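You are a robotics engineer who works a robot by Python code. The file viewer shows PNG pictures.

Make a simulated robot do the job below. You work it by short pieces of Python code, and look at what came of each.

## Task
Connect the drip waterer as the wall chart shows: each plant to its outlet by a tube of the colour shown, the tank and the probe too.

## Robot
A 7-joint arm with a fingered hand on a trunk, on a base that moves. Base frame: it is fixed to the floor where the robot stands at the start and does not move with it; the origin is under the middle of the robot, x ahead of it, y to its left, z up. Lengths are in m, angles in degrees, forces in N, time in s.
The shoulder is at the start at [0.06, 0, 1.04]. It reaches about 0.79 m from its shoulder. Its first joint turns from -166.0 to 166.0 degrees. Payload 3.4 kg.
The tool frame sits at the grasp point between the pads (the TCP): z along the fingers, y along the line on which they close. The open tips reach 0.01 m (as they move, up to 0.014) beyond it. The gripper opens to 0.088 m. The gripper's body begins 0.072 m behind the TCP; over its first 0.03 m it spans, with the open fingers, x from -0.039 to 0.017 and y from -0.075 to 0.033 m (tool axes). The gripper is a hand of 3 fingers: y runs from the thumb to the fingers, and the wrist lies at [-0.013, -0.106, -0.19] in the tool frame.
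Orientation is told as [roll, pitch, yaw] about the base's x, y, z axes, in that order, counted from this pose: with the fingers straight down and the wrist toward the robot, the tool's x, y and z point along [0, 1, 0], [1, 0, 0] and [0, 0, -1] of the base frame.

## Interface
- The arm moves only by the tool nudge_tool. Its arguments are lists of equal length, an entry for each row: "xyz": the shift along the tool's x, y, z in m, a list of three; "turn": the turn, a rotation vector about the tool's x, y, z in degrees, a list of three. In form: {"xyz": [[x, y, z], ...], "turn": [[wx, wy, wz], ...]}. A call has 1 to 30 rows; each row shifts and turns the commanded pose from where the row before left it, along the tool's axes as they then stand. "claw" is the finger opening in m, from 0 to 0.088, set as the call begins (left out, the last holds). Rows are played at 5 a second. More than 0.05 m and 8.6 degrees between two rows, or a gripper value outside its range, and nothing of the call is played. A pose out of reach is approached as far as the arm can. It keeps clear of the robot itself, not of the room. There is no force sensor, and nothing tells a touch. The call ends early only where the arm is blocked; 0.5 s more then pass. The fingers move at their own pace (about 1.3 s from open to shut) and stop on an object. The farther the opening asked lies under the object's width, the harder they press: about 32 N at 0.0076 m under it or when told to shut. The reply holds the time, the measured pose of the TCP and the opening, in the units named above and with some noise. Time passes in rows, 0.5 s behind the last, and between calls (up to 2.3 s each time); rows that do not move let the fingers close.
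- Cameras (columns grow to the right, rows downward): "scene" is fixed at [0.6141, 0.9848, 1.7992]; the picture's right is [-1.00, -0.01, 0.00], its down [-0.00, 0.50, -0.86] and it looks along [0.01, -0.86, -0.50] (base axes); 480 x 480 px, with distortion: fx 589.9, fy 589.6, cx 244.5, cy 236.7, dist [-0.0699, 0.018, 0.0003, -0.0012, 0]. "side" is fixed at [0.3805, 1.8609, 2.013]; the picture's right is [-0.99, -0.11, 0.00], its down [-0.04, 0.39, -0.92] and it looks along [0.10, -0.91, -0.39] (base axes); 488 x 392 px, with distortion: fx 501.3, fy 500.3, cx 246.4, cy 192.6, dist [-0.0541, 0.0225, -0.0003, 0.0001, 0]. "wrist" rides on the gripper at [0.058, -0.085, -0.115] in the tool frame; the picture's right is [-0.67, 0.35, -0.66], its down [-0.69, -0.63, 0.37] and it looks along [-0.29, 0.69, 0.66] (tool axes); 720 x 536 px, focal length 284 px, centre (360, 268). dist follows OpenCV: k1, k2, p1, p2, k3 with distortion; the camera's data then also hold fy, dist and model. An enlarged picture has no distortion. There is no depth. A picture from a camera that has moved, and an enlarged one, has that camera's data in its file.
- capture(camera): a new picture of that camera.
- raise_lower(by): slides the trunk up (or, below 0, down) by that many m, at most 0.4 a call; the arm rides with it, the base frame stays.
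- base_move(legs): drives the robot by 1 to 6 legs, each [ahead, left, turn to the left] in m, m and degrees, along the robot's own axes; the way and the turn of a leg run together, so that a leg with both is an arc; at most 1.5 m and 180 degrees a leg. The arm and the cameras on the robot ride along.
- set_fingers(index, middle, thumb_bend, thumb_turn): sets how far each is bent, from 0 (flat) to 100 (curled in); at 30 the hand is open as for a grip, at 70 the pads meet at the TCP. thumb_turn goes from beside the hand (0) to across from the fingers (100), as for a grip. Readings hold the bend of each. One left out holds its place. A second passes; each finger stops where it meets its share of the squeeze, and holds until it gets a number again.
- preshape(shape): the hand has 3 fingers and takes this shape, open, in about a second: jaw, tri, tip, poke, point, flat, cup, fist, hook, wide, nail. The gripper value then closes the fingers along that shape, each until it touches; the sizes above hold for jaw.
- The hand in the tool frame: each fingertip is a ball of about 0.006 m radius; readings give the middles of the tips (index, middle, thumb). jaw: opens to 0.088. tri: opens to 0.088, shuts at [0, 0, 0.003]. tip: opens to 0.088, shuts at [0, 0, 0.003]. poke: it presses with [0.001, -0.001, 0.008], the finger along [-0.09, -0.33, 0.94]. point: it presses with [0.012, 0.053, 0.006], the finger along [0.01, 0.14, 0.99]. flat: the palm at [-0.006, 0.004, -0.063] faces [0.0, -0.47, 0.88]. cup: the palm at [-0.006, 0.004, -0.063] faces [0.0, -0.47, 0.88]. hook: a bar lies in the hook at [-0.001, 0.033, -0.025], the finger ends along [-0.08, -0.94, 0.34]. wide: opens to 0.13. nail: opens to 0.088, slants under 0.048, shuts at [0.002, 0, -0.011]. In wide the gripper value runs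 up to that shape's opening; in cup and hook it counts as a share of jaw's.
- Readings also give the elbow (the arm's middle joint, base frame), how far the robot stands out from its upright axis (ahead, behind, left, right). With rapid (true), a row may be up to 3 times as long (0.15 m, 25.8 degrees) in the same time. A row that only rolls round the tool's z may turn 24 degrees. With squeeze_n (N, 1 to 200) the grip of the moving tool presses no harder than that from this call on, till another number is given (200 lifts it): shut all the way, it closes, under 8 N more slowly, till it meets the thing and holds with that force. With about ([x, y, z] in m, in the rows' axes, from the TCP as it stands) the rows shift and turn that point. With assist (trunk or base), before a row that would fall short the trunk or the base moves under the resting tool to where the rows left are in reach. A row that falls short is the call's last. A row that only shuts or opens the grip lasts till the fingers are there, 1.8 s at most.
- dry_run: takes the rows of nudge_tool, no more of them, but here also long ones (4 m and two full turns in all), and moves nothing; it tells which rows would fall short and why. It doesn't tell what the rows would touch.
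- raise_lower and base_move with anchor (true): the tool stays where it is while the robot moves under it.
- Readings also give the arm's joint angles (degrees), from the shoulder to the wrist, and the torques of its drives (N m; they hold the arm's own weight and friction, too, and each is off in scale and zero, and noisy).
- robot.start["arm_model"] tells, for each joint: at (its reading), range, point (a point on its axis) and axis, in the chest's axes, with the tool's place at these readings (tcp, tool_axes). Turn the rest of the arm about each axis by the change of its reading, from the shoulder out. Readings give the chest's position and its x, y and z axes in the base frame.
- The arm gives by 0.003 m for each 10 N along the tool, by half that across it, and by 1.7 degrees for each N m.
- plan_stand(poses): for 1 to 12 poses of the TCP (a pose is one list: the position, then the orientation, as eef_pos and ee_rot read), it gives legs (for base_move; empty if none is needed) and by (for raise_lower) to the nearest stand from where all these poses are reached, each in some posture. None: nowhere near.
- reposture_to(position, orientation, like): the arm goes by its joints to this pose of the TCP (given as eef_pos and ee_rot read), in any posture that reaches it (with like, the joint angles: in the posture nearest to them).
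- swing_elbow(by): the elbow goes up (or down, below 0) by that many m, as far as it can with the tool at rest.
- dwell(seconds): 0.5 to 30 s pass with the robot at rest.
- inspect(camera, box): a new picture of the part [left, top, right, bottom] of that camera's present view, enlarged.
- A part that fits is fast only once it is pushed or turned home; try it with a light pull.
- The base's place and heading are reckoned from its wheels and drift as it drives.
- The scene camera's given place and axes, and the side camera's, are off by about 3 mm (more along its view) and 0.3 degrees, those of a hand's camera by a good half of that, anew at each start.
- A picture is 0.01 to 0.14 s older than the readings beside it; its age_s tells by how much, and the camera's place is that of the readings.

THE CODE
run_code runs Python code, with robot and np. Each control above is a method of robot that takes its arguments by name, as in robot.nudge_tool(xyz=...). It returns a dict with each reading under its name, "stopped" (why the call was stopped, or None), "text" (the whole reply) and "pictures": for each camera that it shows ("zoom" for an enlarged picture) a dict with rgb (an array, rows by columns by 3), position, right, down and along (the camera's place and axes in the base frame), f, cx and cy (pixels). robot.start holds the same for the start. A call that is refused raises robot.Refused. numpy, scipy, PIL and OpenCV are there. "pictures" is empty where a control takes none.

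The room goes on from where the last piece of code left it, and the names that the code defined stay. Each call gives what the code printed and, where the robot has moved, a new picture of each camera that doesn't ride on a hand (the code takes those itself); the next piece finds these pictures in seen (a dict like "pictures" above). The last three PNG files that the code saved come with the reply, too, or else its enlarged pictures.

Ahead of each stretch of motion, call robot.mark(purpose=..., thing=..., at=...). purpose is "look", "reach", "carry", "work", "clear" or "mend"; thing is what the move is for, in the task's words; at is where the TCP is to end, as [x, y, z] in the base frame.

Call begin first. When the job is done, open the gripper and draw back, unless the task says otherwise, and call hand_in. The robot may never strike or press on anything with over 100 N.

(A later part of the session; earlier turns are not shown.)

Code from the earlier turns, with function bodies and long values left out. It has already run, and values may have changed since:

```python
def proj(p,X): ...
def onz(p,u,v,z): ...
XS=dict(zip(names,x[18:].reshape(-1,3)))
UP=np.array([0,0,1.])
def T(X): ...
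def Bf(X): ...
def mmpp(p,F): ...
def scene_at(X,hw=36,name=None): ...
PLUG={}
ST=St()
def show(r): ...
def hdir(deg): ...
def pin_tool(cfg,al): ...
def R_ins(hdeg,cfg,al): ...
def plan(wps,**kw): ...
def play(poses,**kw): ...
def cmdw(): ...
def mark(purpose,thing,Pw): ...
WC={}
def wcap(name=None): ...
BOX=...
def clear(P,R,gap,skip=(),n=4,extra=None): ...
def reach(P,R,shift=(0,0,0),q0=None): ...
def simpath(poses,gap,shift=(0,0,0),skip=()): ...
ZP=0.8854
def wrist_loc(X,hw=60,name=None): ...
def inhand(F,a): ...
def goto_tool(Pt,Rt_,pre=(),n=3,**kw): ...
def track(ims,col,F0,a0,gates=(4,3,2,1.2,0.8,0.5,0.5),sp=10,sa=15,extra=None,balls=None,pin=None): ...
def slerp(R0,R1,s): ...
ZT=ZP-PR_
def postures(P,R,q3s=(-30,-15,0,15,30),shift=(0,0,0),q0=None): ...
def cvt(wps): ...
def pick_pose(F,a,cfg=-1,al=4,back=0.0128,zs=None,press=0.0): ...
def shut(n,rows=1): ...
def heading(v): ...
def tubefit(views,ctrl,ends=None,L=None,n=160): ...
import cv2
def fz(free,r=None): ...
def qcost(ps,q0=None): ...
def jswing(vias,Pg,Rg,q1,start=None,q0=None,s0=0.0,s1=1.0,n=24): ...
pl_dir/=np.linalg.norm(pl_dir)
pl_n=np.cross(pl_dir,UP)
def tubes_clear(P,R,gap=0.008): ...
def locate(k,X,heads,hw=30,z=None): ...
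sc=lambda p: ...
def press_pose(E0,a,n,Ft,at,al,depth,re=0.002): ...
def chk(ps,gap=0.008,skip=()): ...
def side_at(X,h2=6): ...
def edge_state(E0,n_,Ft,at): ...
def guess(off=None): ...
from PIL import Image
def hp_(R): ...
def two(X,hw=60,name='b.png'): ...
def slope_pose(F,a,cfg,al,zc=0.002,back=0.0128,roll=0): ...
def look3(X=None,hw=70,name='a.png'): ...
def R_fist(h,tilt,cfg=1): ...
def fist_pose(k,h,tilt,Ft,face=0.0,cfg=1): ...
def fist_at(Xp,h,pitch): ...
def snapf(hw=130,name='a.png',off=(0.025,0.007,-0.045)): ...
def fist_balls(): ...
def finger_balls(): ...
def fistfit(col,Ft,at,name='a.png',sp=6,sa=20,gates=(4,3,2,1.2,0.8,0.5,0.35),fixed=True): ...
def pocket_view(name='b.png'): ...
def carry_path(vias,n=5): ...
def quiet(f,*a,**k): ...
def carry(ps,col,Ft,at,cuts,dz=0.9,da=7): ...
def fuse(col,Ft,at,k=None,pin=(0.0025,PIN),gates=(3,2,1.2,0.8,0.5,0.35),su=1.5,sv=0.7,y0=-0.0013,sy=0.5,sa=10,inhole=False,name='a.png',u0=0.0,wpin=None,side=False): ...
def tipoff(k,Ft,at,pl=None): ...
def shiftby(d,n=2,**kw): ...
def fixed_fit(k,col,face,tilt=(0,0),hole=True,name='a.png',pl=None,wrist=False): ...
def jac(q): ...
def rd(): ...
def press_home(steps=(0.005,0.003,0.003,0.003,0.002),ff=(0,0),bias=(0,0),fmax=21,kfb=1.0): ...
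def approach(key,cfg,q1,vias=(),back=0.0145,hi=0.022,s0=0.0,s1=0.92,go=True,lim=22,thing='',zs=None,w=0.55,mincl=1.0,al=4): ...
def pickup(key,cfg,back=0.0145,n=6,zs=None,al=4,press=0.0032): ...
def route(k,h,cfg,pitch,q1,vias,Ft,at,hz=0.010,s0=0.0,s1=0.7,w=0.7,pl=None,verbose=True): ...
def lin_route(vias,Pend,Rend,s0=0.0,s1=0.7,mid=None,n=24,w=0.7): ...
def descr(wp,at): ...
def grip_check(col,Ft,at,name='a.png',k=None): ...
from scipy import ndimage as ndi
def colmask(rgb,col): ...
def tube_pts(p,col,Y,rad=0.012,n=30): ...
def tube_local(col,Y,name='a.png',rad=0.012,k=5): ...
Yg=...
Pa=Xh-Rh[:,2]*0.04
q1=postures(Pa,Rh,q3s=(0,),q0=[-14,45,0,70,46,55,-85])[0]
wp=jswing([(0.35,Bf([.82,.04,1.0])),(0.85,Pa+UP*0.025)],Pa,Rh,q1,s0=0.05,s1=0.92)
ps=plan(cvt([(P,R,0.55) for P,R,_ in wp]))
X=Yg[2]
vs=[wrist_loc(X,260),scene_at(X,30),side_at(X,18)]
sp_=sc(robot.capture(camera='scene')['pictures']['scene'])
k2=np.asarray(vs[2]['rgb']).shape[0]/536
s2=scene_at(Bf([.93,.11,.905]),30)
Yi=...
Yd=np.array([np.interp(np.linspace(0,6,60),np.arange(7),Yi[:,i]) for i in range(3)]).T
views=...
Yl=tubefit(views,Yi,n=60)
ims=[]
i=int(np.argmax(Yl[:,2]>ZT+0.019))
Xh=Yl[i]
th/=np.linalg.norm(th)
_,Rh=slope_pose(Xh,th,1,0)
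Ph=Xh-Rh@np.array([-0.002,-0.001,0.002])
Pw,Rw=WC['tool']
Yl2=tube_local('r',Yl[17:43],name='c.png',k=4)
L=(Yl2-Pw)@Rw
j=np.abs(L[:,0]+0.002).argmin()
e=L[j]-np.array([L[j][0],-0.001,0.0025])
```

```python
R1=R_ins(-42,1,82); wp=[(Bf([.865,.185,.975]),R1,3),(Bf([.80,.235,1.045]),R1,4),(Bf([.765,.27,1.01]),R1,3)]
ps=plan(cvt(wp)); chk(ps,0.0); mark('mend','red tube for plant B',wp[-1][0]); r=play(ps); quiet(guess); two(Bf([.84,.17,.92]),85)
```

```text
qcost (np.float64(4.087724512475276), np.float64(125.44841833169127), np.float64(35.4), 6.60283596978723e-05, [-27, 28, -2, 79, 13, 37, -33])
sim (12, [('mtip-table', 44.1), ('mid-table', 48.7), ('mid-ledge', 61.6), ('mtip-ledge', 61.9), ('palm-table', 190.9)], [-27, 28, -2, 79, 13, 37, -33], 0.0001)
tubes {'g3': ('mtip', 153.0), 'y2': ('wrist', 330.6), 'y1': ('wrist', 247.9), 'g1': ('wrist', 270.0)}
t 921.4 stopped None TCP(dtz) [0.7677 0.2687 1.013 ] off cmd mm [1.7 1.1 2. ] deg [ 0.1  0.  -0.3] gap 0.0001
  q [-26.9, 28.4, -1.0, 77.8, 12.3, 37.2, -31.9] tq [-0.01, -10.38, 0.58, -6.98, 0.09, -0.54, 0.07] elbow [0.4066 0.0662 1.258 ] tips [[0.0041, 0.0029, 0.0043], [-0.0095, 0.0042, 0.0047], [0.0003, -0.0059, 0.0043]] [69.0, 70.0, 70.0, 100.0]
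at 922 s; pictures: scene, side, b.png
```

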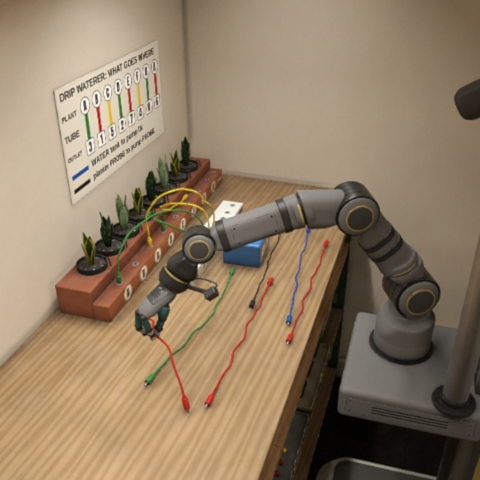

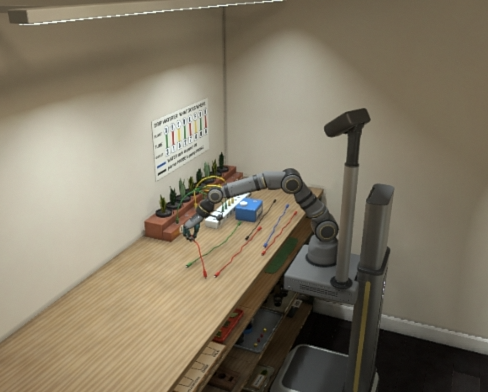

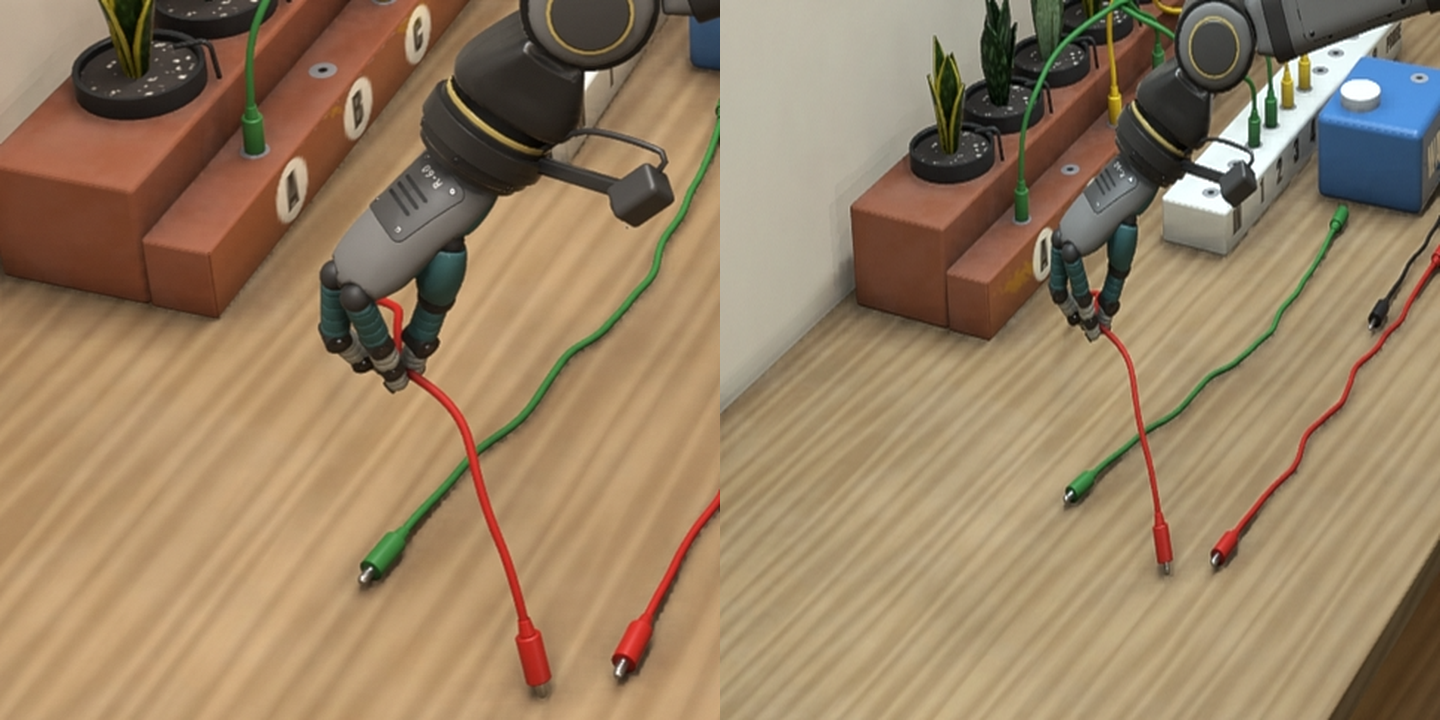

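```python
R2=R_ins(-55,1,88); wp=[(Bf([.752,.288,.95]),slerp(R1,R2,0.6),3),(Bf([.738,.297,.897]),R2,4)]
r=quiet(play,plan(cvt(wp))); mark('clear','red tube for plant B',Bf([.76,.26,.95])); Pc,Rc=cmdw()
r=play(plan([(Pc,Rc,2.5),(Pc+UP*0.03,Rc,2),(Pc+Bf([0.02,-0.04,0.06]),Rc,2)]),claw=0.026,squeeze_n=20); quiet(guess); wcap('c.png'); two(Bf([.80,.22,.89]),85)
```

```text
t 928.7 stopped None TCP(dtz) [0.7612 0.2551 0.9576] off cmd mm [ 2.2  0.6 -0.4] deg [-0.  -0.3  0.1] gap 0.0266
  q [-28.4, 28.7, -3.9, 87.6, 13.5, 27.2, -20.7] tq [0.32, -10.25, 0.42, -6.6, 0.04, -0.47, 0.04] elbow [0.411  0.0681 1.2539] tips [[0.0045, 0.0185, 0.0037], [-0.01, 0.0195, 0.0031], [-0.0005, -0.0198, 0.0019]] [58.0, 58.0, 57.0, 100.0]
at 929 s; pictures: scene, side, c.png, b.png
```

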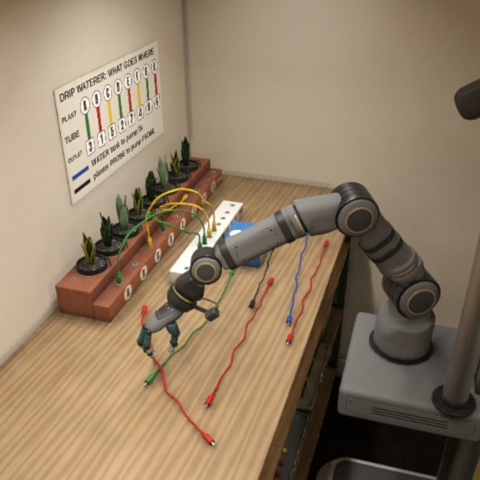

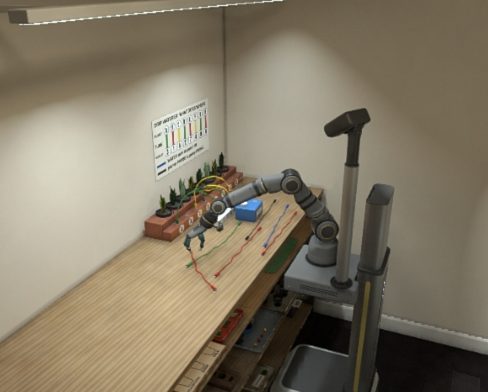

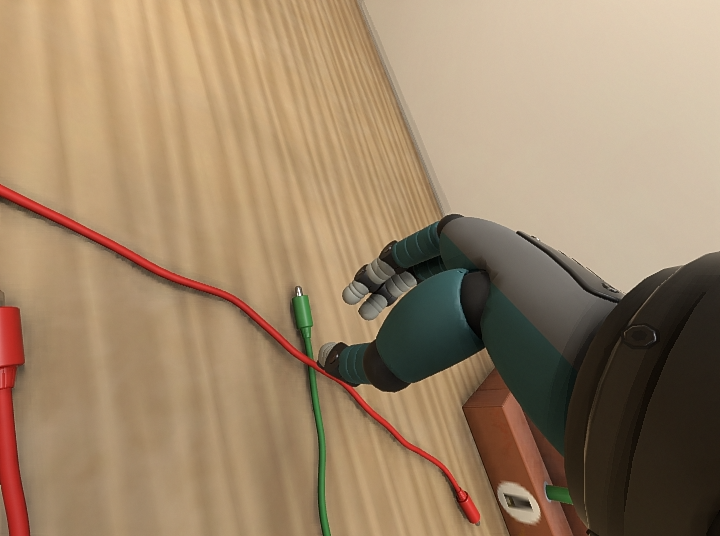

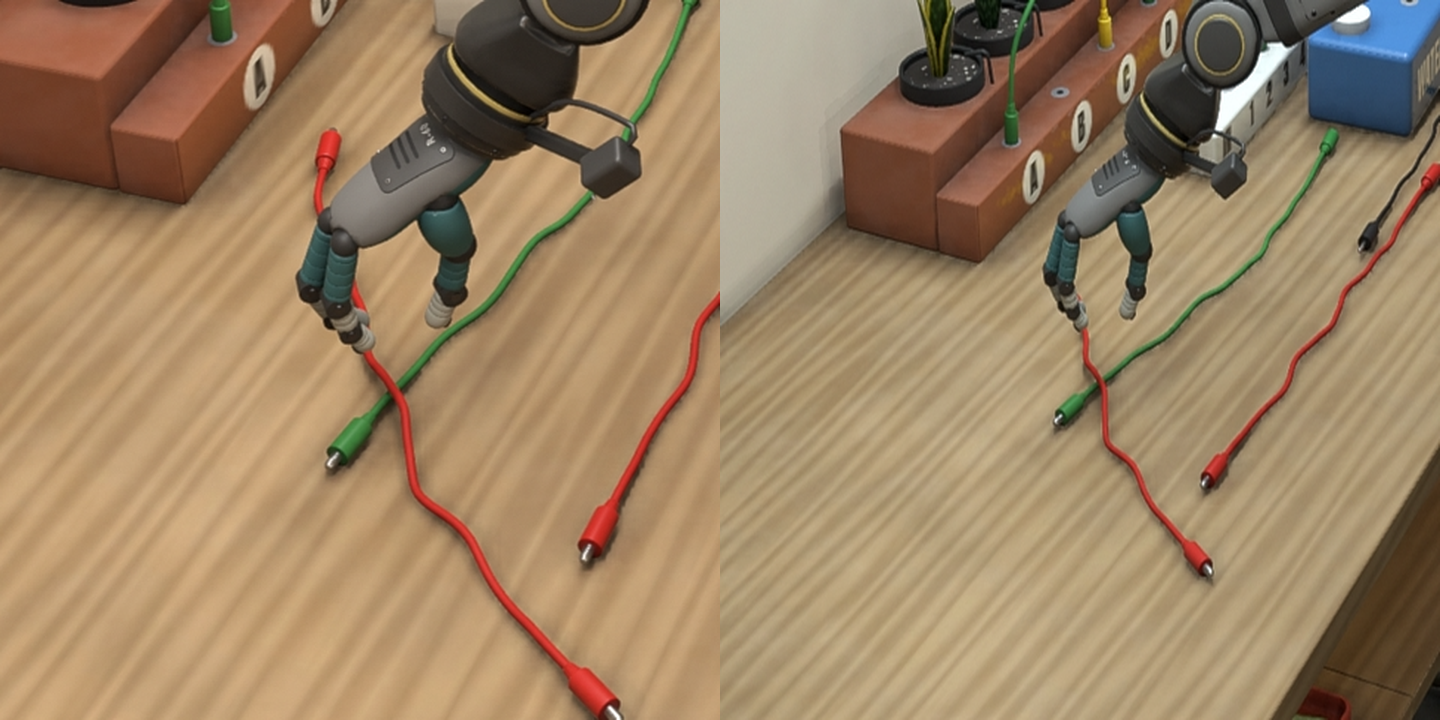

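```python
sp_=sc(robot.capture(camera='scene')['pictures']['scene']); X=onz(sp_,144.5,311,ZP); locate('r1b',X,[-90,-75,-60],hw=8)
F,a=PLUG['r1b']; Pk,Rk=pick_pose(F,a,cfg=-1,al=4,back=0.0122); qs=postures(Pk+UP*0.022,Rk,q3s=(0,)); print(reach(Pk,Rk)[0],[np.round(q).astype(int).tolist() for q in qs[:3]],clear(Pk,Rk,0.023))
approach('r1b',-1,qs[0],back=0.0122,thing='red plug for plant B',w=0.4)
```

```text
r1b [0.9033 0.0429 0.8853] yaw -73.1 pitch -0.5 [122] 9.6
0.529 [[-3, 51, 0, 59, 9, 34, -21]] [('mtip-table', 2.2), ('mid-table', 7.6), ('mid-ledge', 12.4), ('index-ledge', 27.5)]
qcost (np.float64(4.4739905565065), np.float64(97.73151899007684), np.float64(27.2), 3.151636374040736e-05, [-7, 52, -8, 58, 19, 35, -26])
sim (12, [('mid-ledge', 13.5), ('mtip-table', 25.1), ('index-ledge', 27.8), ('mid-table', 30.5), ('mtip-ledge', 34.6)], [-7, 52, -8, 58, 19, 35, -26], 0.0)
tubes {'g3': ('mid', 43.9), 'y2': ('flange', 253.7), 'y1': ('flange', 173.3), 'g1': ('flange', 183.1)}
t 931.6 stopped None TCP(dtz) [0.9016 0.0553 0.9141] off cmd mm [1.5 1.1 1. ] deg [ 0.1 -0.1 -0.2] gap 0.0223
  q [-6.8, 52.3, -7.0, 57.2, 17.1, 35.3, -24.8] tq [0.14, -11.98, -0.11, -7.46, 0.03, -0.38, 0.11] elbow [0.4948 0.0178 1.1758] tips [[0.0052, 0.017, 0.0039], [-0.0084, 0.0174, 0.0033], [0.0003, -0.0188, 0.0031]] [59.0, 59.0, 60.0, 100.0]
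[0.9022 0.0434 0.8841] head -73.4 slope -0.0 [118, 66] 19.3 [0.09 0.13 0.15 0.45 0.57]
[-11.6  -0.4  28.9] [-0.998 -0.     0.069]
at 932 s; pictures: scene, side, a.png
```

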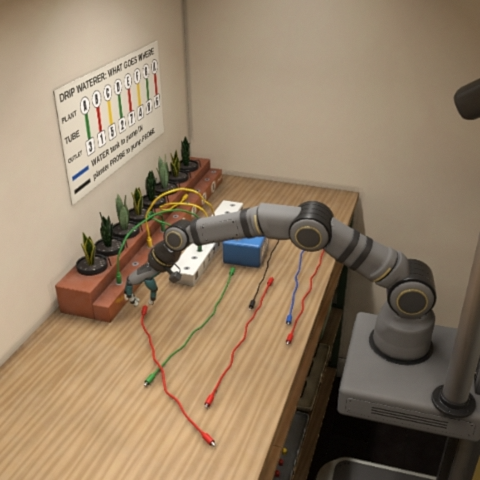

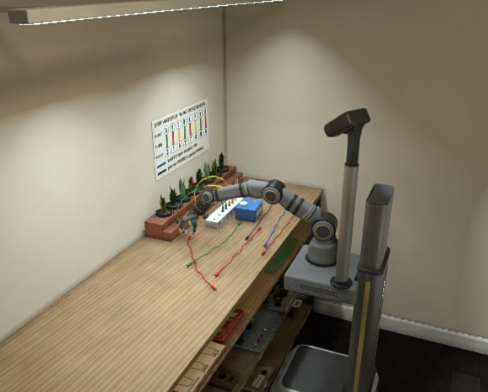

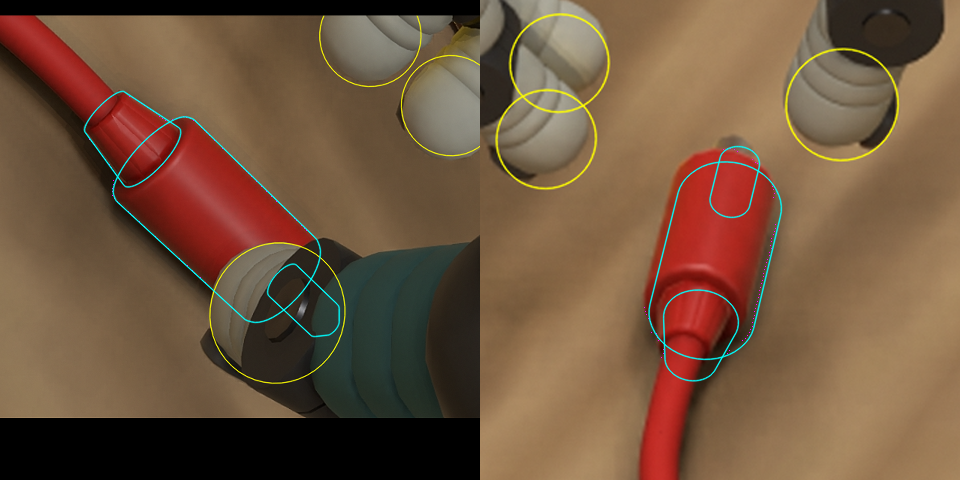

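```python
F,a=PLUG['r1b']; PLUG['r1b']=(F+UP*(ZP-F[2]),a); WC['tool']=(WC['tool'][0]+UP*(ZP-F[2]),WC['tool'][1])
Ft,at=pickup('r1b',-1,back=0.0122,press=0.0036)
E0=Bf([.9625+0.0128*(-0.035-0.093)*0,-0.035,.928]); print(T(pl_dir),T(pl_n))
n_=(-pl_n+UP)/np.sqrt(2); ae=-pl_dir*np.sign(T(pl_dir)[1]); E0=Bf([.9625,.093,.928]); E0=E0+ae*0.125
Pe,Re=press_pose(E0,ae,n_,Ft,at*np.array([1,0,1])/np.hypot(at[0],at[2]),4,-0.004); qs=postures(Pe,Re,q3s=(0,)); print(T(E0),T(Pe),hp_(Re),reach(Pe,Re)[0],[np.round(q).astype(int).tolist() for q in qs[:2]],clear(Pe,Re,0.008))
wp=jswing([(0.4,Bf([.905,.03,.955])),(0.8,Pe+n_*0.02)],Pe,Re,qs[0],s0=0.1,s1=0.85); ps=plan(cvt([(P,R,0.4) for P,R,_ in wp])); chk(ps)
if qcost(ps)[0]<20 and simpath(ps,0.008)[1][0][1]>3 and WC['ne'][0]>40:
    mark('carry','red plug for plant B',Pe); Ft,at=carry(ps,'r',Ft,at,[],dz=1.3,da=12); guess(); edge_state(E0,n_,Ft,at)
```

```text
down [0.9    0.0571 0.8899] None
  t 936.3 z 6.58 al 9.2 ay -0.03 face x -14.5 n [58] cost 2.8 gap 0.0053 [  9.7   7.6 -12. ]
[ 0.0014  1.     -0.    ] [ 1.     -0.0014  0.    ]
[ 0.9623 -0.032   0.928 ] [ 0.9501 -0.0289  0.9428] [-6, 45, 45, -90] 0.47 [[3, 49, 0, 84, 0, -35, -3]] [('ttip-ledge', 8.9), ('itip-ledge', 11.8), ('mtip-ledge', 12.1), ('thumb-ledge', 18.1)]
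qcost (np.float64(9.845717469039943), np.float64(241.04171306724507), np.float64(4.150052675466697), 7.314585948523784e-05, [20, 51, 23, 84, 0, -35, -21])
sim (12, [('ttip-ledge', 8.1), ('itip-ledge', 12.9), ('mtip-ledge', 13.1), ('mid-ledge', 15.9), ('thumb-ledge', 17.3)], [20, 51, 23, 84, 0, -35, -21], 0.0001)
tubes {'g3': ('mid', 28.4), 'y2': ('palm', 192.1), 'y1': ('mid', 105.0), 'g1': ('mid', 112.6)}
  t 936.3 z 6.66 al 9.5 ay -0.03 face x -14.5 n [57] cost 1.5 gap 0.0053 [  9.7   7.6 -12. ]
  t 939.2 z 9.31 al 7.0 ay -0.03 face x -14.5 n [54] cost 3.6 gap 0.0052 [  9.2   6.5 -12. ]
halt at row 12 of 12 None
t 939.2 stopped None TCP(dtz) [ 0.9511 -0.0311  0.9448] off cmd mm [0.  0.3 1. ] deg [ 0.2  0.1 -0.2] gap 0.0052
  q [16.3, 50.8, 18.3, 83.3, 0.9, -34.8, -17.6] tq [-0.09, -11.32, 1.85, -6.83, -0.11, -0.79, 0.04] elbow [ 0.4866 -0.0541  1.1841] tips [[0.0052, 0.0092, 0.0039], [-0.0092, 0.0065, 0.003], [0.0012, -0.012, 0.0027]] [67.0, 69.0, 67.0, 100.0]
loc [] cost 0 tool-reading mm [-1.3 -0.3  0.1] tool-cmd [-1.2 -0.   1. ] sd [1. 1. 1.] rot [0. 0. 0.]
gap to edge 1.3 sideways 0.3 plug slope to edge -3.3 [('ttip-ledge', 8.8), ('itip-ledge', 11.9), ('mtip-ledge', 12.0)]
at 940 s; pictures: scene, side, a.png
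```

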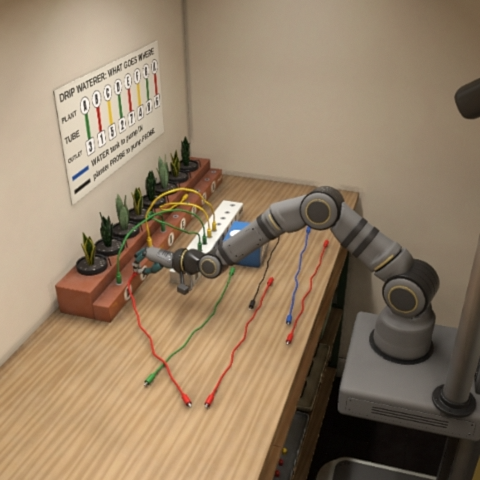

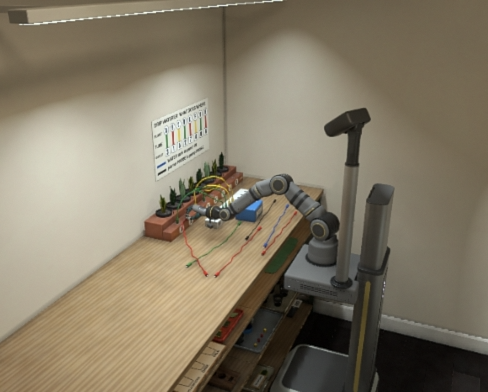

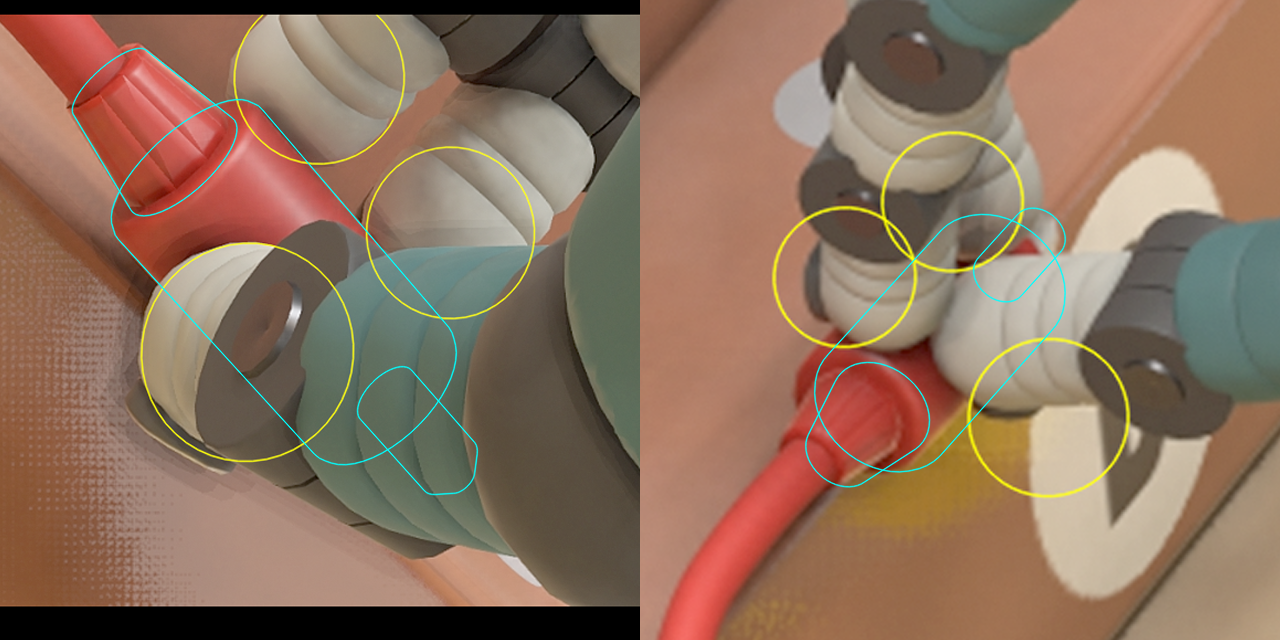

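```python
look3(None,80); two(Bf([.95,-.02,.915]),30); print(ST.last['fingertips'])
```

```text
[[0.0052, 0.0092, 0.0039], [-0.0092, 0.0065, 0.003], [0.0012, -0.012, 0.0027]]
at 940 s; pictures: a.png, b.png
```

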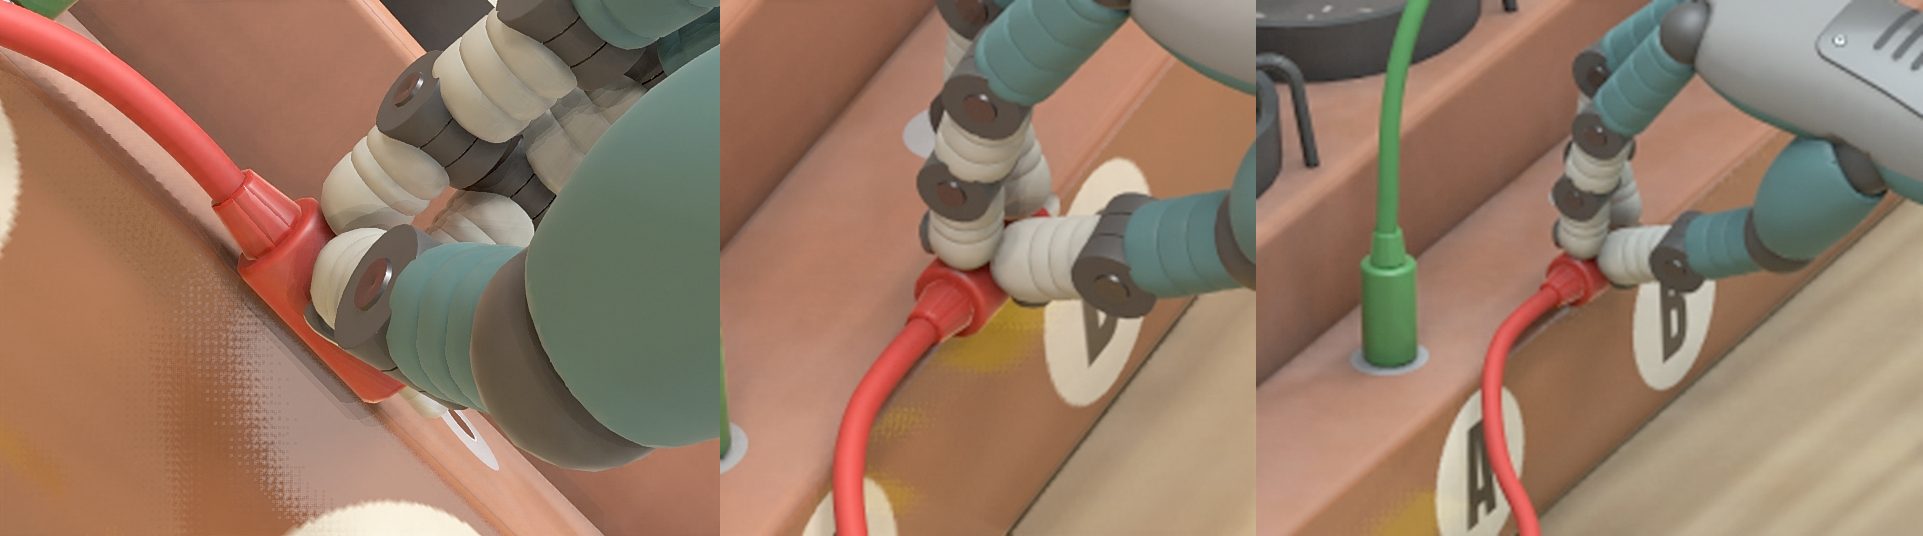

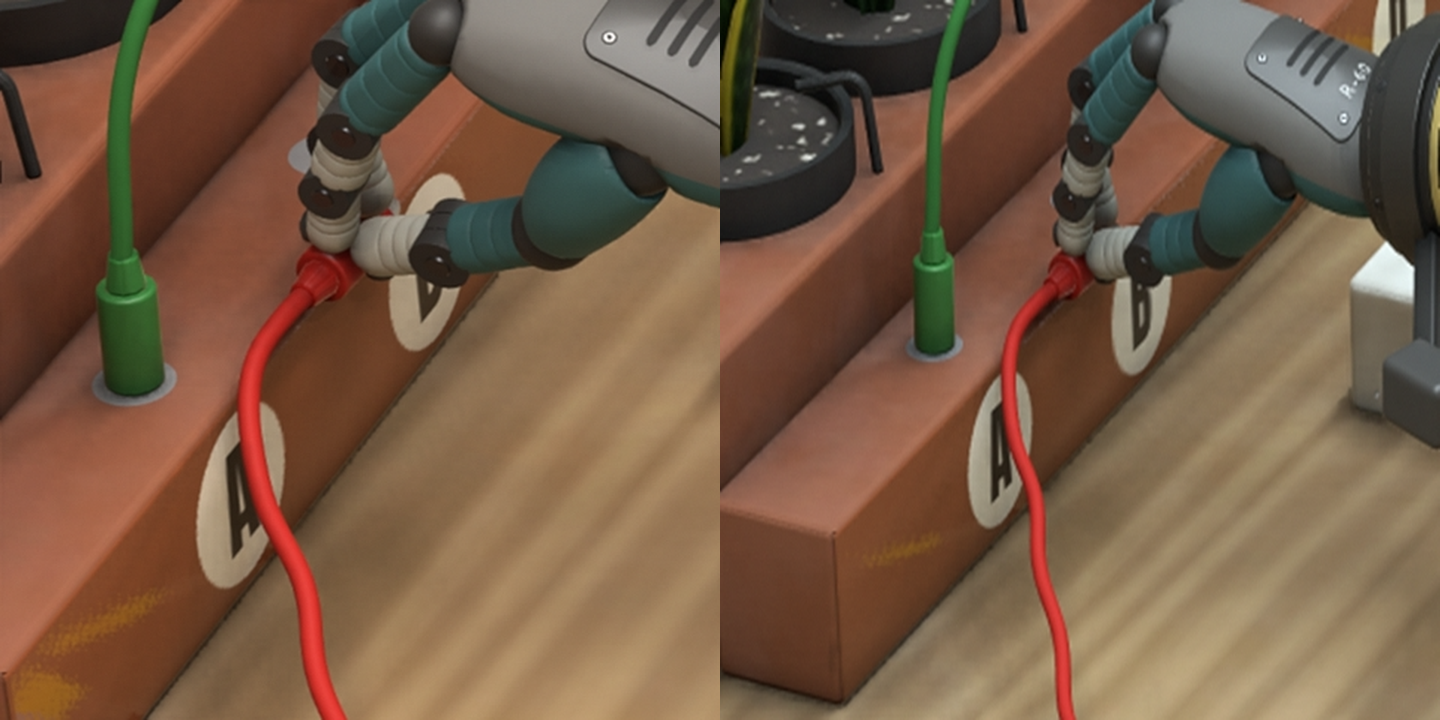

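```python
Pw,Rw=WC['tool']; free=np.array(ST.last['joint torques']); mark('mend','red plug for plant B',Pw+Rw[:,2]*0.009); p0=rd(); zt=T(Rw[:,2])
def st(r): print('adv',round((rd()-p0)@zt*1000,1),'gap',r['finger_gap'],'tips y',np.round(np.array(r['fingertips'])[:,1]*1000,1),'z',np.round(np.array(r['fingertips'])[:,2]*1000,1),'force',fz(free))
r=shiftby(Rw[:,2]*0.003,1.5,claw=0.0,squeeze_n=3); st(r)
for i in range(2):
    r=shiftby(Rw[:,2]*0.002,1.5); st(r)
quiet(guess); look3(None,80)
```

```text
adv 0.9 gap 0.0037 tips y [ 6.3  5.5 -5.2] z [2.3 2.2 1. ] force [2.6 0.  4.5]
adv 3.3 gap 0.0045 tips y [ 6.3  6.  -5.2] z [2.3 4.6 1. ] force [6.5 0.4 5.3]
adv 3.2 gap 0.0046 tips y [ 7.2  6.6 -5.2] z [2.5 4.  1. ] force [6.2 0.1 6.5]
at 943 s; pictures: scene, side, a.png
```

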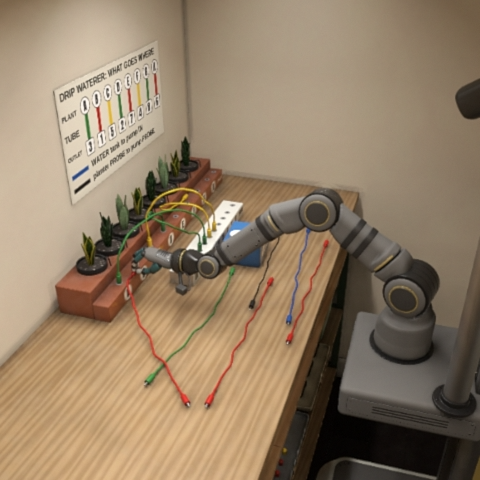

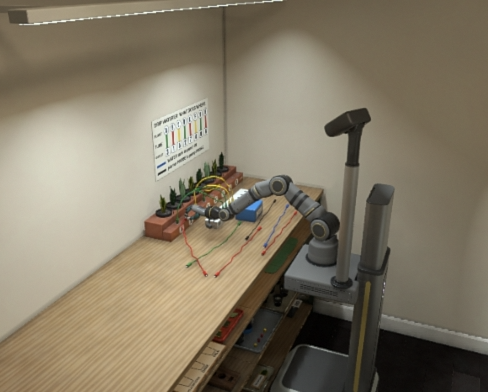

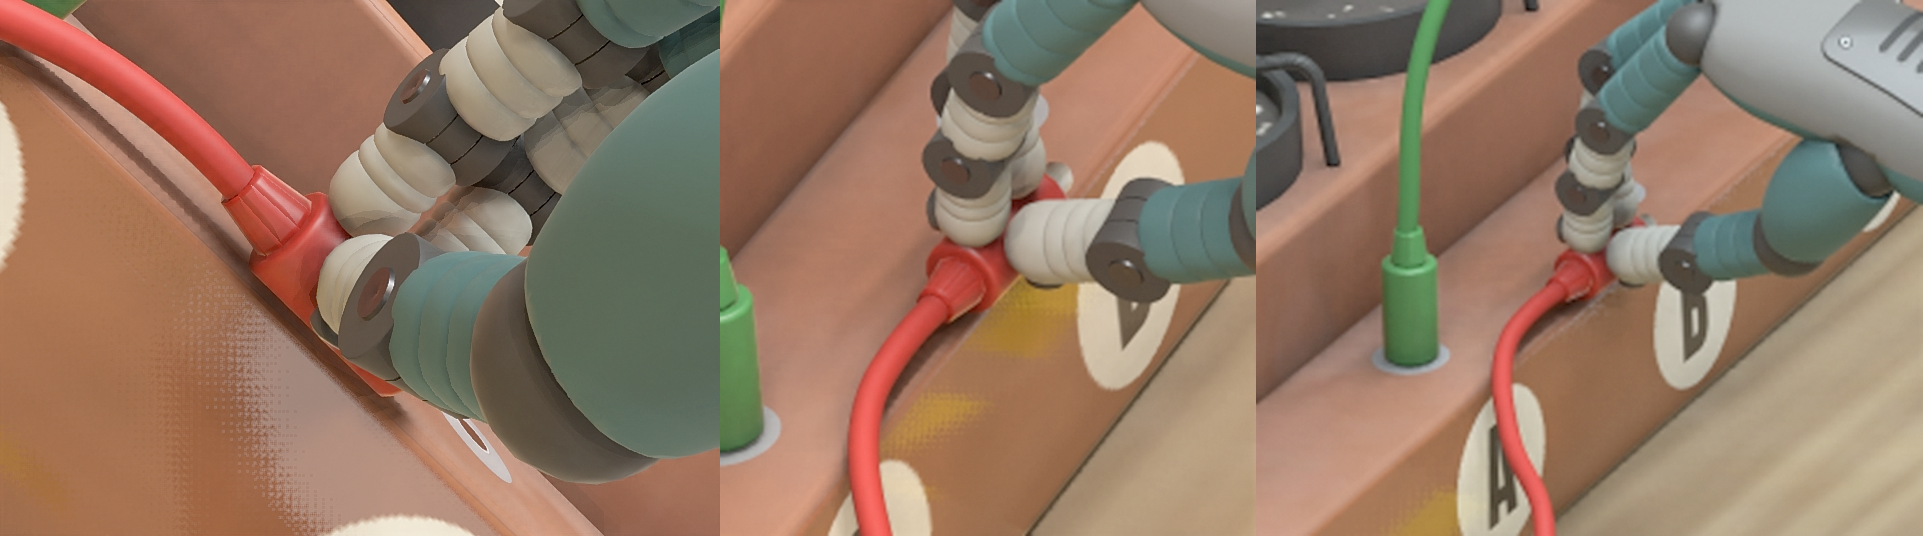

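```python
Pw,Rw=WC['tool']; a0=-pl_dir; F0=Bf([.9635,-.046,.9365]); ims=[scene_at(F0-0.012*a0,12)]; C,Rr=finger_balls()
F,a,u=track(ims,'r',F0,a0,gates=(4,3,2,1.2,0.8,0.5),sp=6,sa=10,extra=lambda F,a:[((F-0.012*a)[2]-0.9363)/0.0003,a[2]/0.02],balls=(Pw+C@Rw.T,Rr+0.001)); print(T(F),T(F-0.024*a),heading(a),WC['ne'],np.round(WC['sd'],2))
Ft,at=inhand(F,a); Ft,at=fuse('r',Ft,at,sy=4,su=2,sv=2); Pw,Rw=WC['tool']; print(T(Pw+Rw@Ft),T(Pw+Rw@(Ft-0.024*at)),BOX['ledge'],T(Pw))
```

```text
[ 0.9603 -0.0437  0.9363] [ 0.961  -0.0197  0.9363] -91.78667224574177 [29] [0.21 0.56 0.3  0.96 0.88]
in hand F [-0.0142  0.0018  0.0063] a [-0.9988 -0.0165  0.0458] alpha 2.6 behind [18.4  4.8 14.7] outward [3.  2.1 4.6] give [-6.6 -7.3 -4.7] sd [1.66 2.5  0.63 1.3  0.92] [6, 35]
  cost 2.7 shift [-0.33  0.63] Mt [-2.2  1.9  5.7] tool-cmd [-0.5  2.4 -0.5]
[ 0.9605 -0.0441  0.9359] [ 0.9612 -0.0201  0.9359] (0.9605, 1.005, -0.733, 0.123, 0, 0.93) [ 0.9555 -0.0295  0.9384]
at 943 s; pictures: a.png
```

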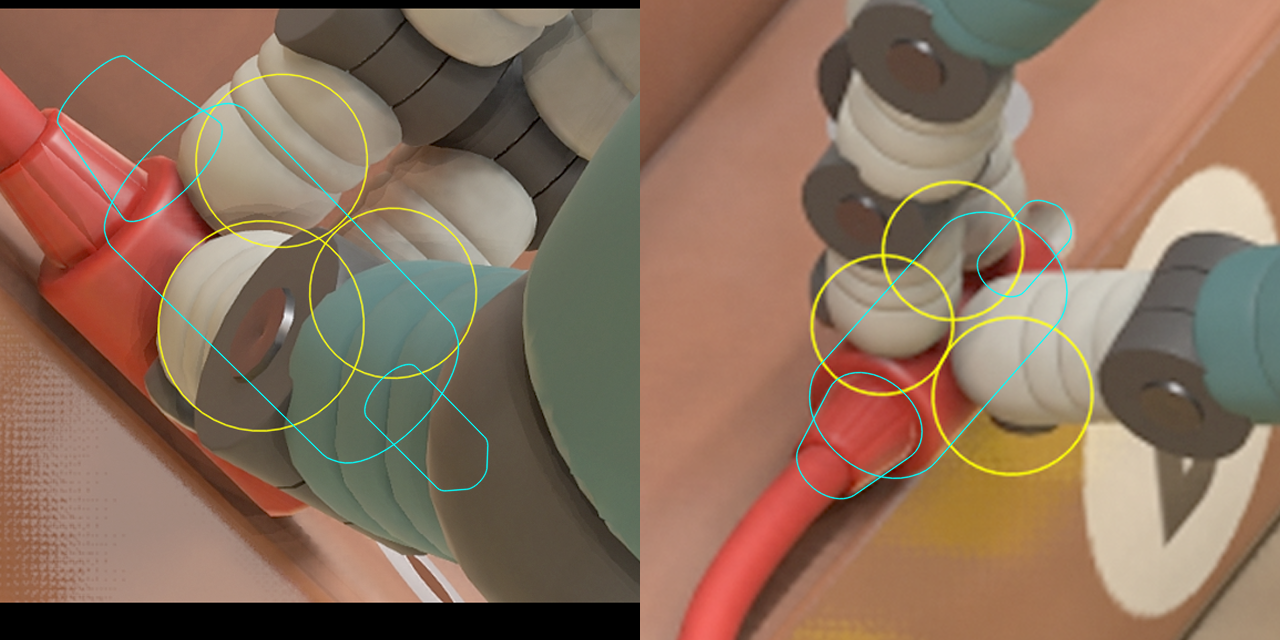

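```python
Pw,Rw=WC['tool']; r=shiftby(-Rw[:,2]*0.0025+pl_n*0.0035,2); print(rd(),fz(free))
C0=Bf([.9628,-.0441,.9365]); th_=np.radians(68); n2=-pl_n*np.cos(th_)+UP*np.sin(th_); ae=-pl_dir
Ftg=np.array([-0.0145,-0.0013,0.0025+0.0125*np.sin(np.radians(4))]); atg=pin_tool(-1,4)
Pg,Rg=press_pose(C0-ae*0.012-n2*0.0085,ae,n2,Ftg,atg,4,0.0); print(T(Pg),hp_(Rg),reach(Pg,Rg)[0],clear(Pg,Rg,0.016),tubes_clear(Pg,Rg,0.016))
OF=Bf([-0.0011,0.0015,0.0002]); Pc,Rc=cmdw()
r=play(plan([(Pc-Rw[:,2]*0.001+pl_n*0.002,Rc,1.5),(Pg-OF,Rg,4.5)]),claw=0.016,squeeze_n=6); print(fz(free)); quiet(guess,OF)
Ft,at=fuse('r',Ftg,atg,sy=3,su=2,sv=2,gates=(4,3,2,1.2,0.8,0.5,0.35)); look3(None,80,'b.png')
```

```text
[ 0.9572 -0.0304  0.9447] [2.2 0.2 5.3]
[ 0.9631 -0.0294  0.9392] [-11, 68, 22, -90] 0.524 [('ttip-ledge', 2.7), ('itip-ledge', 5.2), ('mtip-ledge', 5.8), ('mid-pots', 9.1)] [('g3', 'index', np.float64(8.7)), ('y2', 'flange', np.float64(184.2)), ('y1', 'palm', np.float64(95.3)), ('g1', 'palm', np.float64(103.7))]
t 947.1 stopped None TCP(dtz) [ 0.9658 -0.0292  0.941 ] off cmd mm [1.6 1.7 2. ] deg [ 0.2 -0.2 -0.2] gap 0.015
  q [-1.5, 53.1, -7.8, 61.5, 23.6, 7.0, -21.8] tq [-0.3, -11.05, 0.04, -6.78, 0.09, -0.2, 0.14] elbow [ 0.4992 -0.0024  1.1706] tips [[0.0047, 0.0134, 0.0028], [-0.0078, 0.0127, 0.0031], [-0.0001, -0.0106, 0.0012]] [64.0, 64.0, 63.0, 100.0]
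[ 5.4  0.  -1.1]
in hand F [-0.0137 -0.0012  0.0025] a [-0.9976  0.0305  0.0628] alpha 3.6 behind [17.9  5.4 14. ] outward [-1.5 -1.   0.4] give [ 2.7  1.6 -4.3] sd [1.04 0.88 0.69 0.55 0.79] [60, 71]
  cost 7.7 shift [-2.93 -0.04] Mt [-1.8 -1.5  1.7] tool-cmd [1.4 3.  0.2]
at 947 s; pictures: scene, side, a.png, b.png
```

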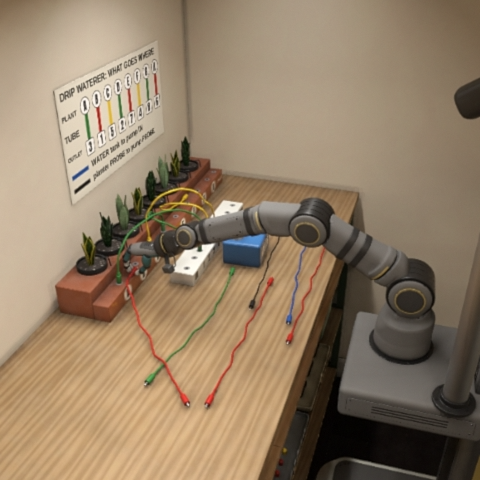

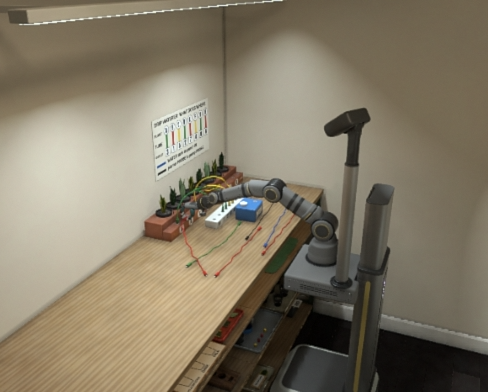

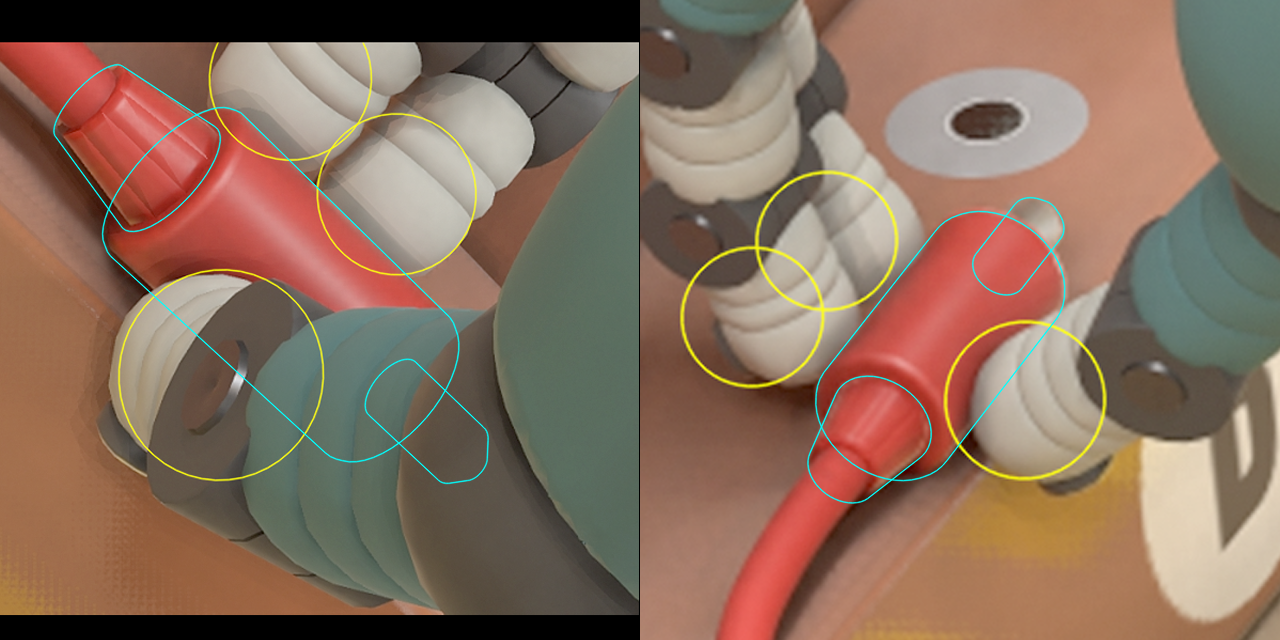

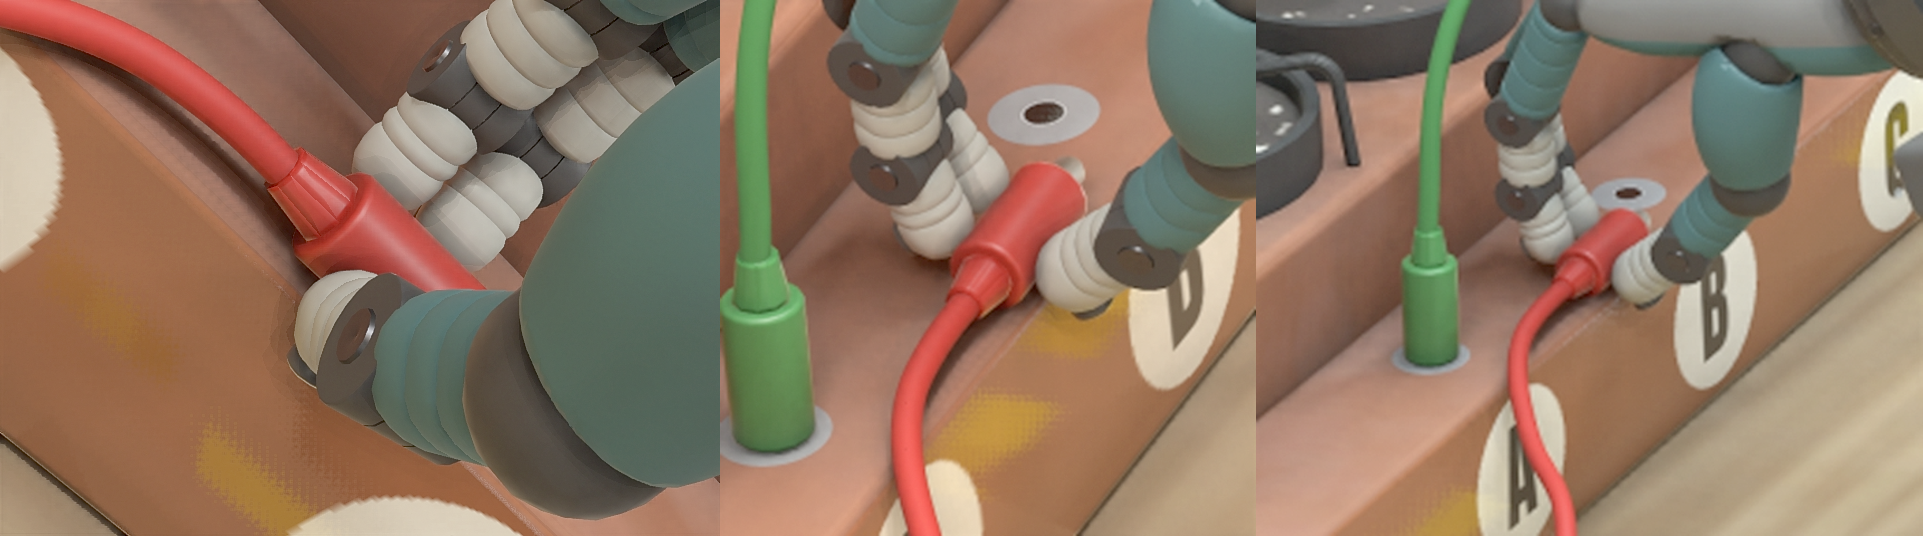

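```python
r=shiftby(-UP*0.0009-pl_n*0.0004,1); quiet(shut,6); r=robot.dwell(seconds=0.5); ST.last=r
Ft,at,z,al_=grip_check('r',np.array([-0.0145,-0.0013,0.004]),pin_tool(-1,4),name='b.png')
mark('carry','red plug for plant B',XS['B']+UP*0.03); r=shiftby(UP*0.012-pl_n*0.004,2.5); Ft,at,z,al_=grip_check('r',Ft,at); Ft,at=fuse('r',Ft,at,sv=1.5)
vias=[(0.3,Bf([.95,-.04,.975])),(0.75,Bf([.962,-.066,.985]))]
ps,Pend,wp=route('B',-3,-1,7,[-5,64,0,58,62,-48,40],vias,Ft,at,w=0.5,s0=0.0,s1=0.88,hz=0.009)
```

```text
t 949.7 z 2.12 al 4.0 ay 0.02 face x -14.3 n [55] cost 1.2 gap 0.0128 [ 10.8  10.4 -10.6]
  t 950.9 z 2.68 al 5.9 ay 0.05 face x -14.7 n [67] cost 4.3 gap 0.0126 [10.8 10.4 -9.8]
in hand F [-0.0149 -0.0003  0.0045] a [-0.9951  0.0392  0.0906] alpha 5.2 behind [19.5  6.2 15.3] outward [-0.   0.7  1.4] give [-0.7 -1.6 -4.3] sd [0.47 0.4  0.32 0.62 1.17] [68, 39]
  cost 8.5 shift [-1.5   1.38] Mt [-3.  -0.7  3.4] tool-cmd [0.7 2.6 0.2]
hand [[7, 63, 25], [14, 56, 26], [15, 50, 25], [14, 41, 21], [11, 32, 17], [6, 22, 11], [0, 12, 3], [-3, 7, 0]]
plug [(-97, 13), (-106, 25), (-112, 33), (-120, 44), (-127, 56), (-135, 68), (-143, 81), (-132, 87)]
qcost (np.float64(5.00579250947942), np.float64(242.30774740829912), np.float64(1.3438339612081291), 7.23010535652054e-05, [-2, 65, 5, 60, 61, -53, 36])
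sim (18, [('ttip-ledge', 11.3), ('ttip-box', 14.7), ('mid-pots', 15.6), ('ttip-pots', 15.7), ('itip-box', 16.7)], [-2, 65, 5, 60, 61, -53, 36], 0.0001)
tubes {'g3': ('index', 8.2), 'y2': ('mid', 138.4), 'y1': ('mid', 53.1), 'g1': ('mid', 57.7)}
at 951 s; pictures: scene, side, b.png, a.png
```

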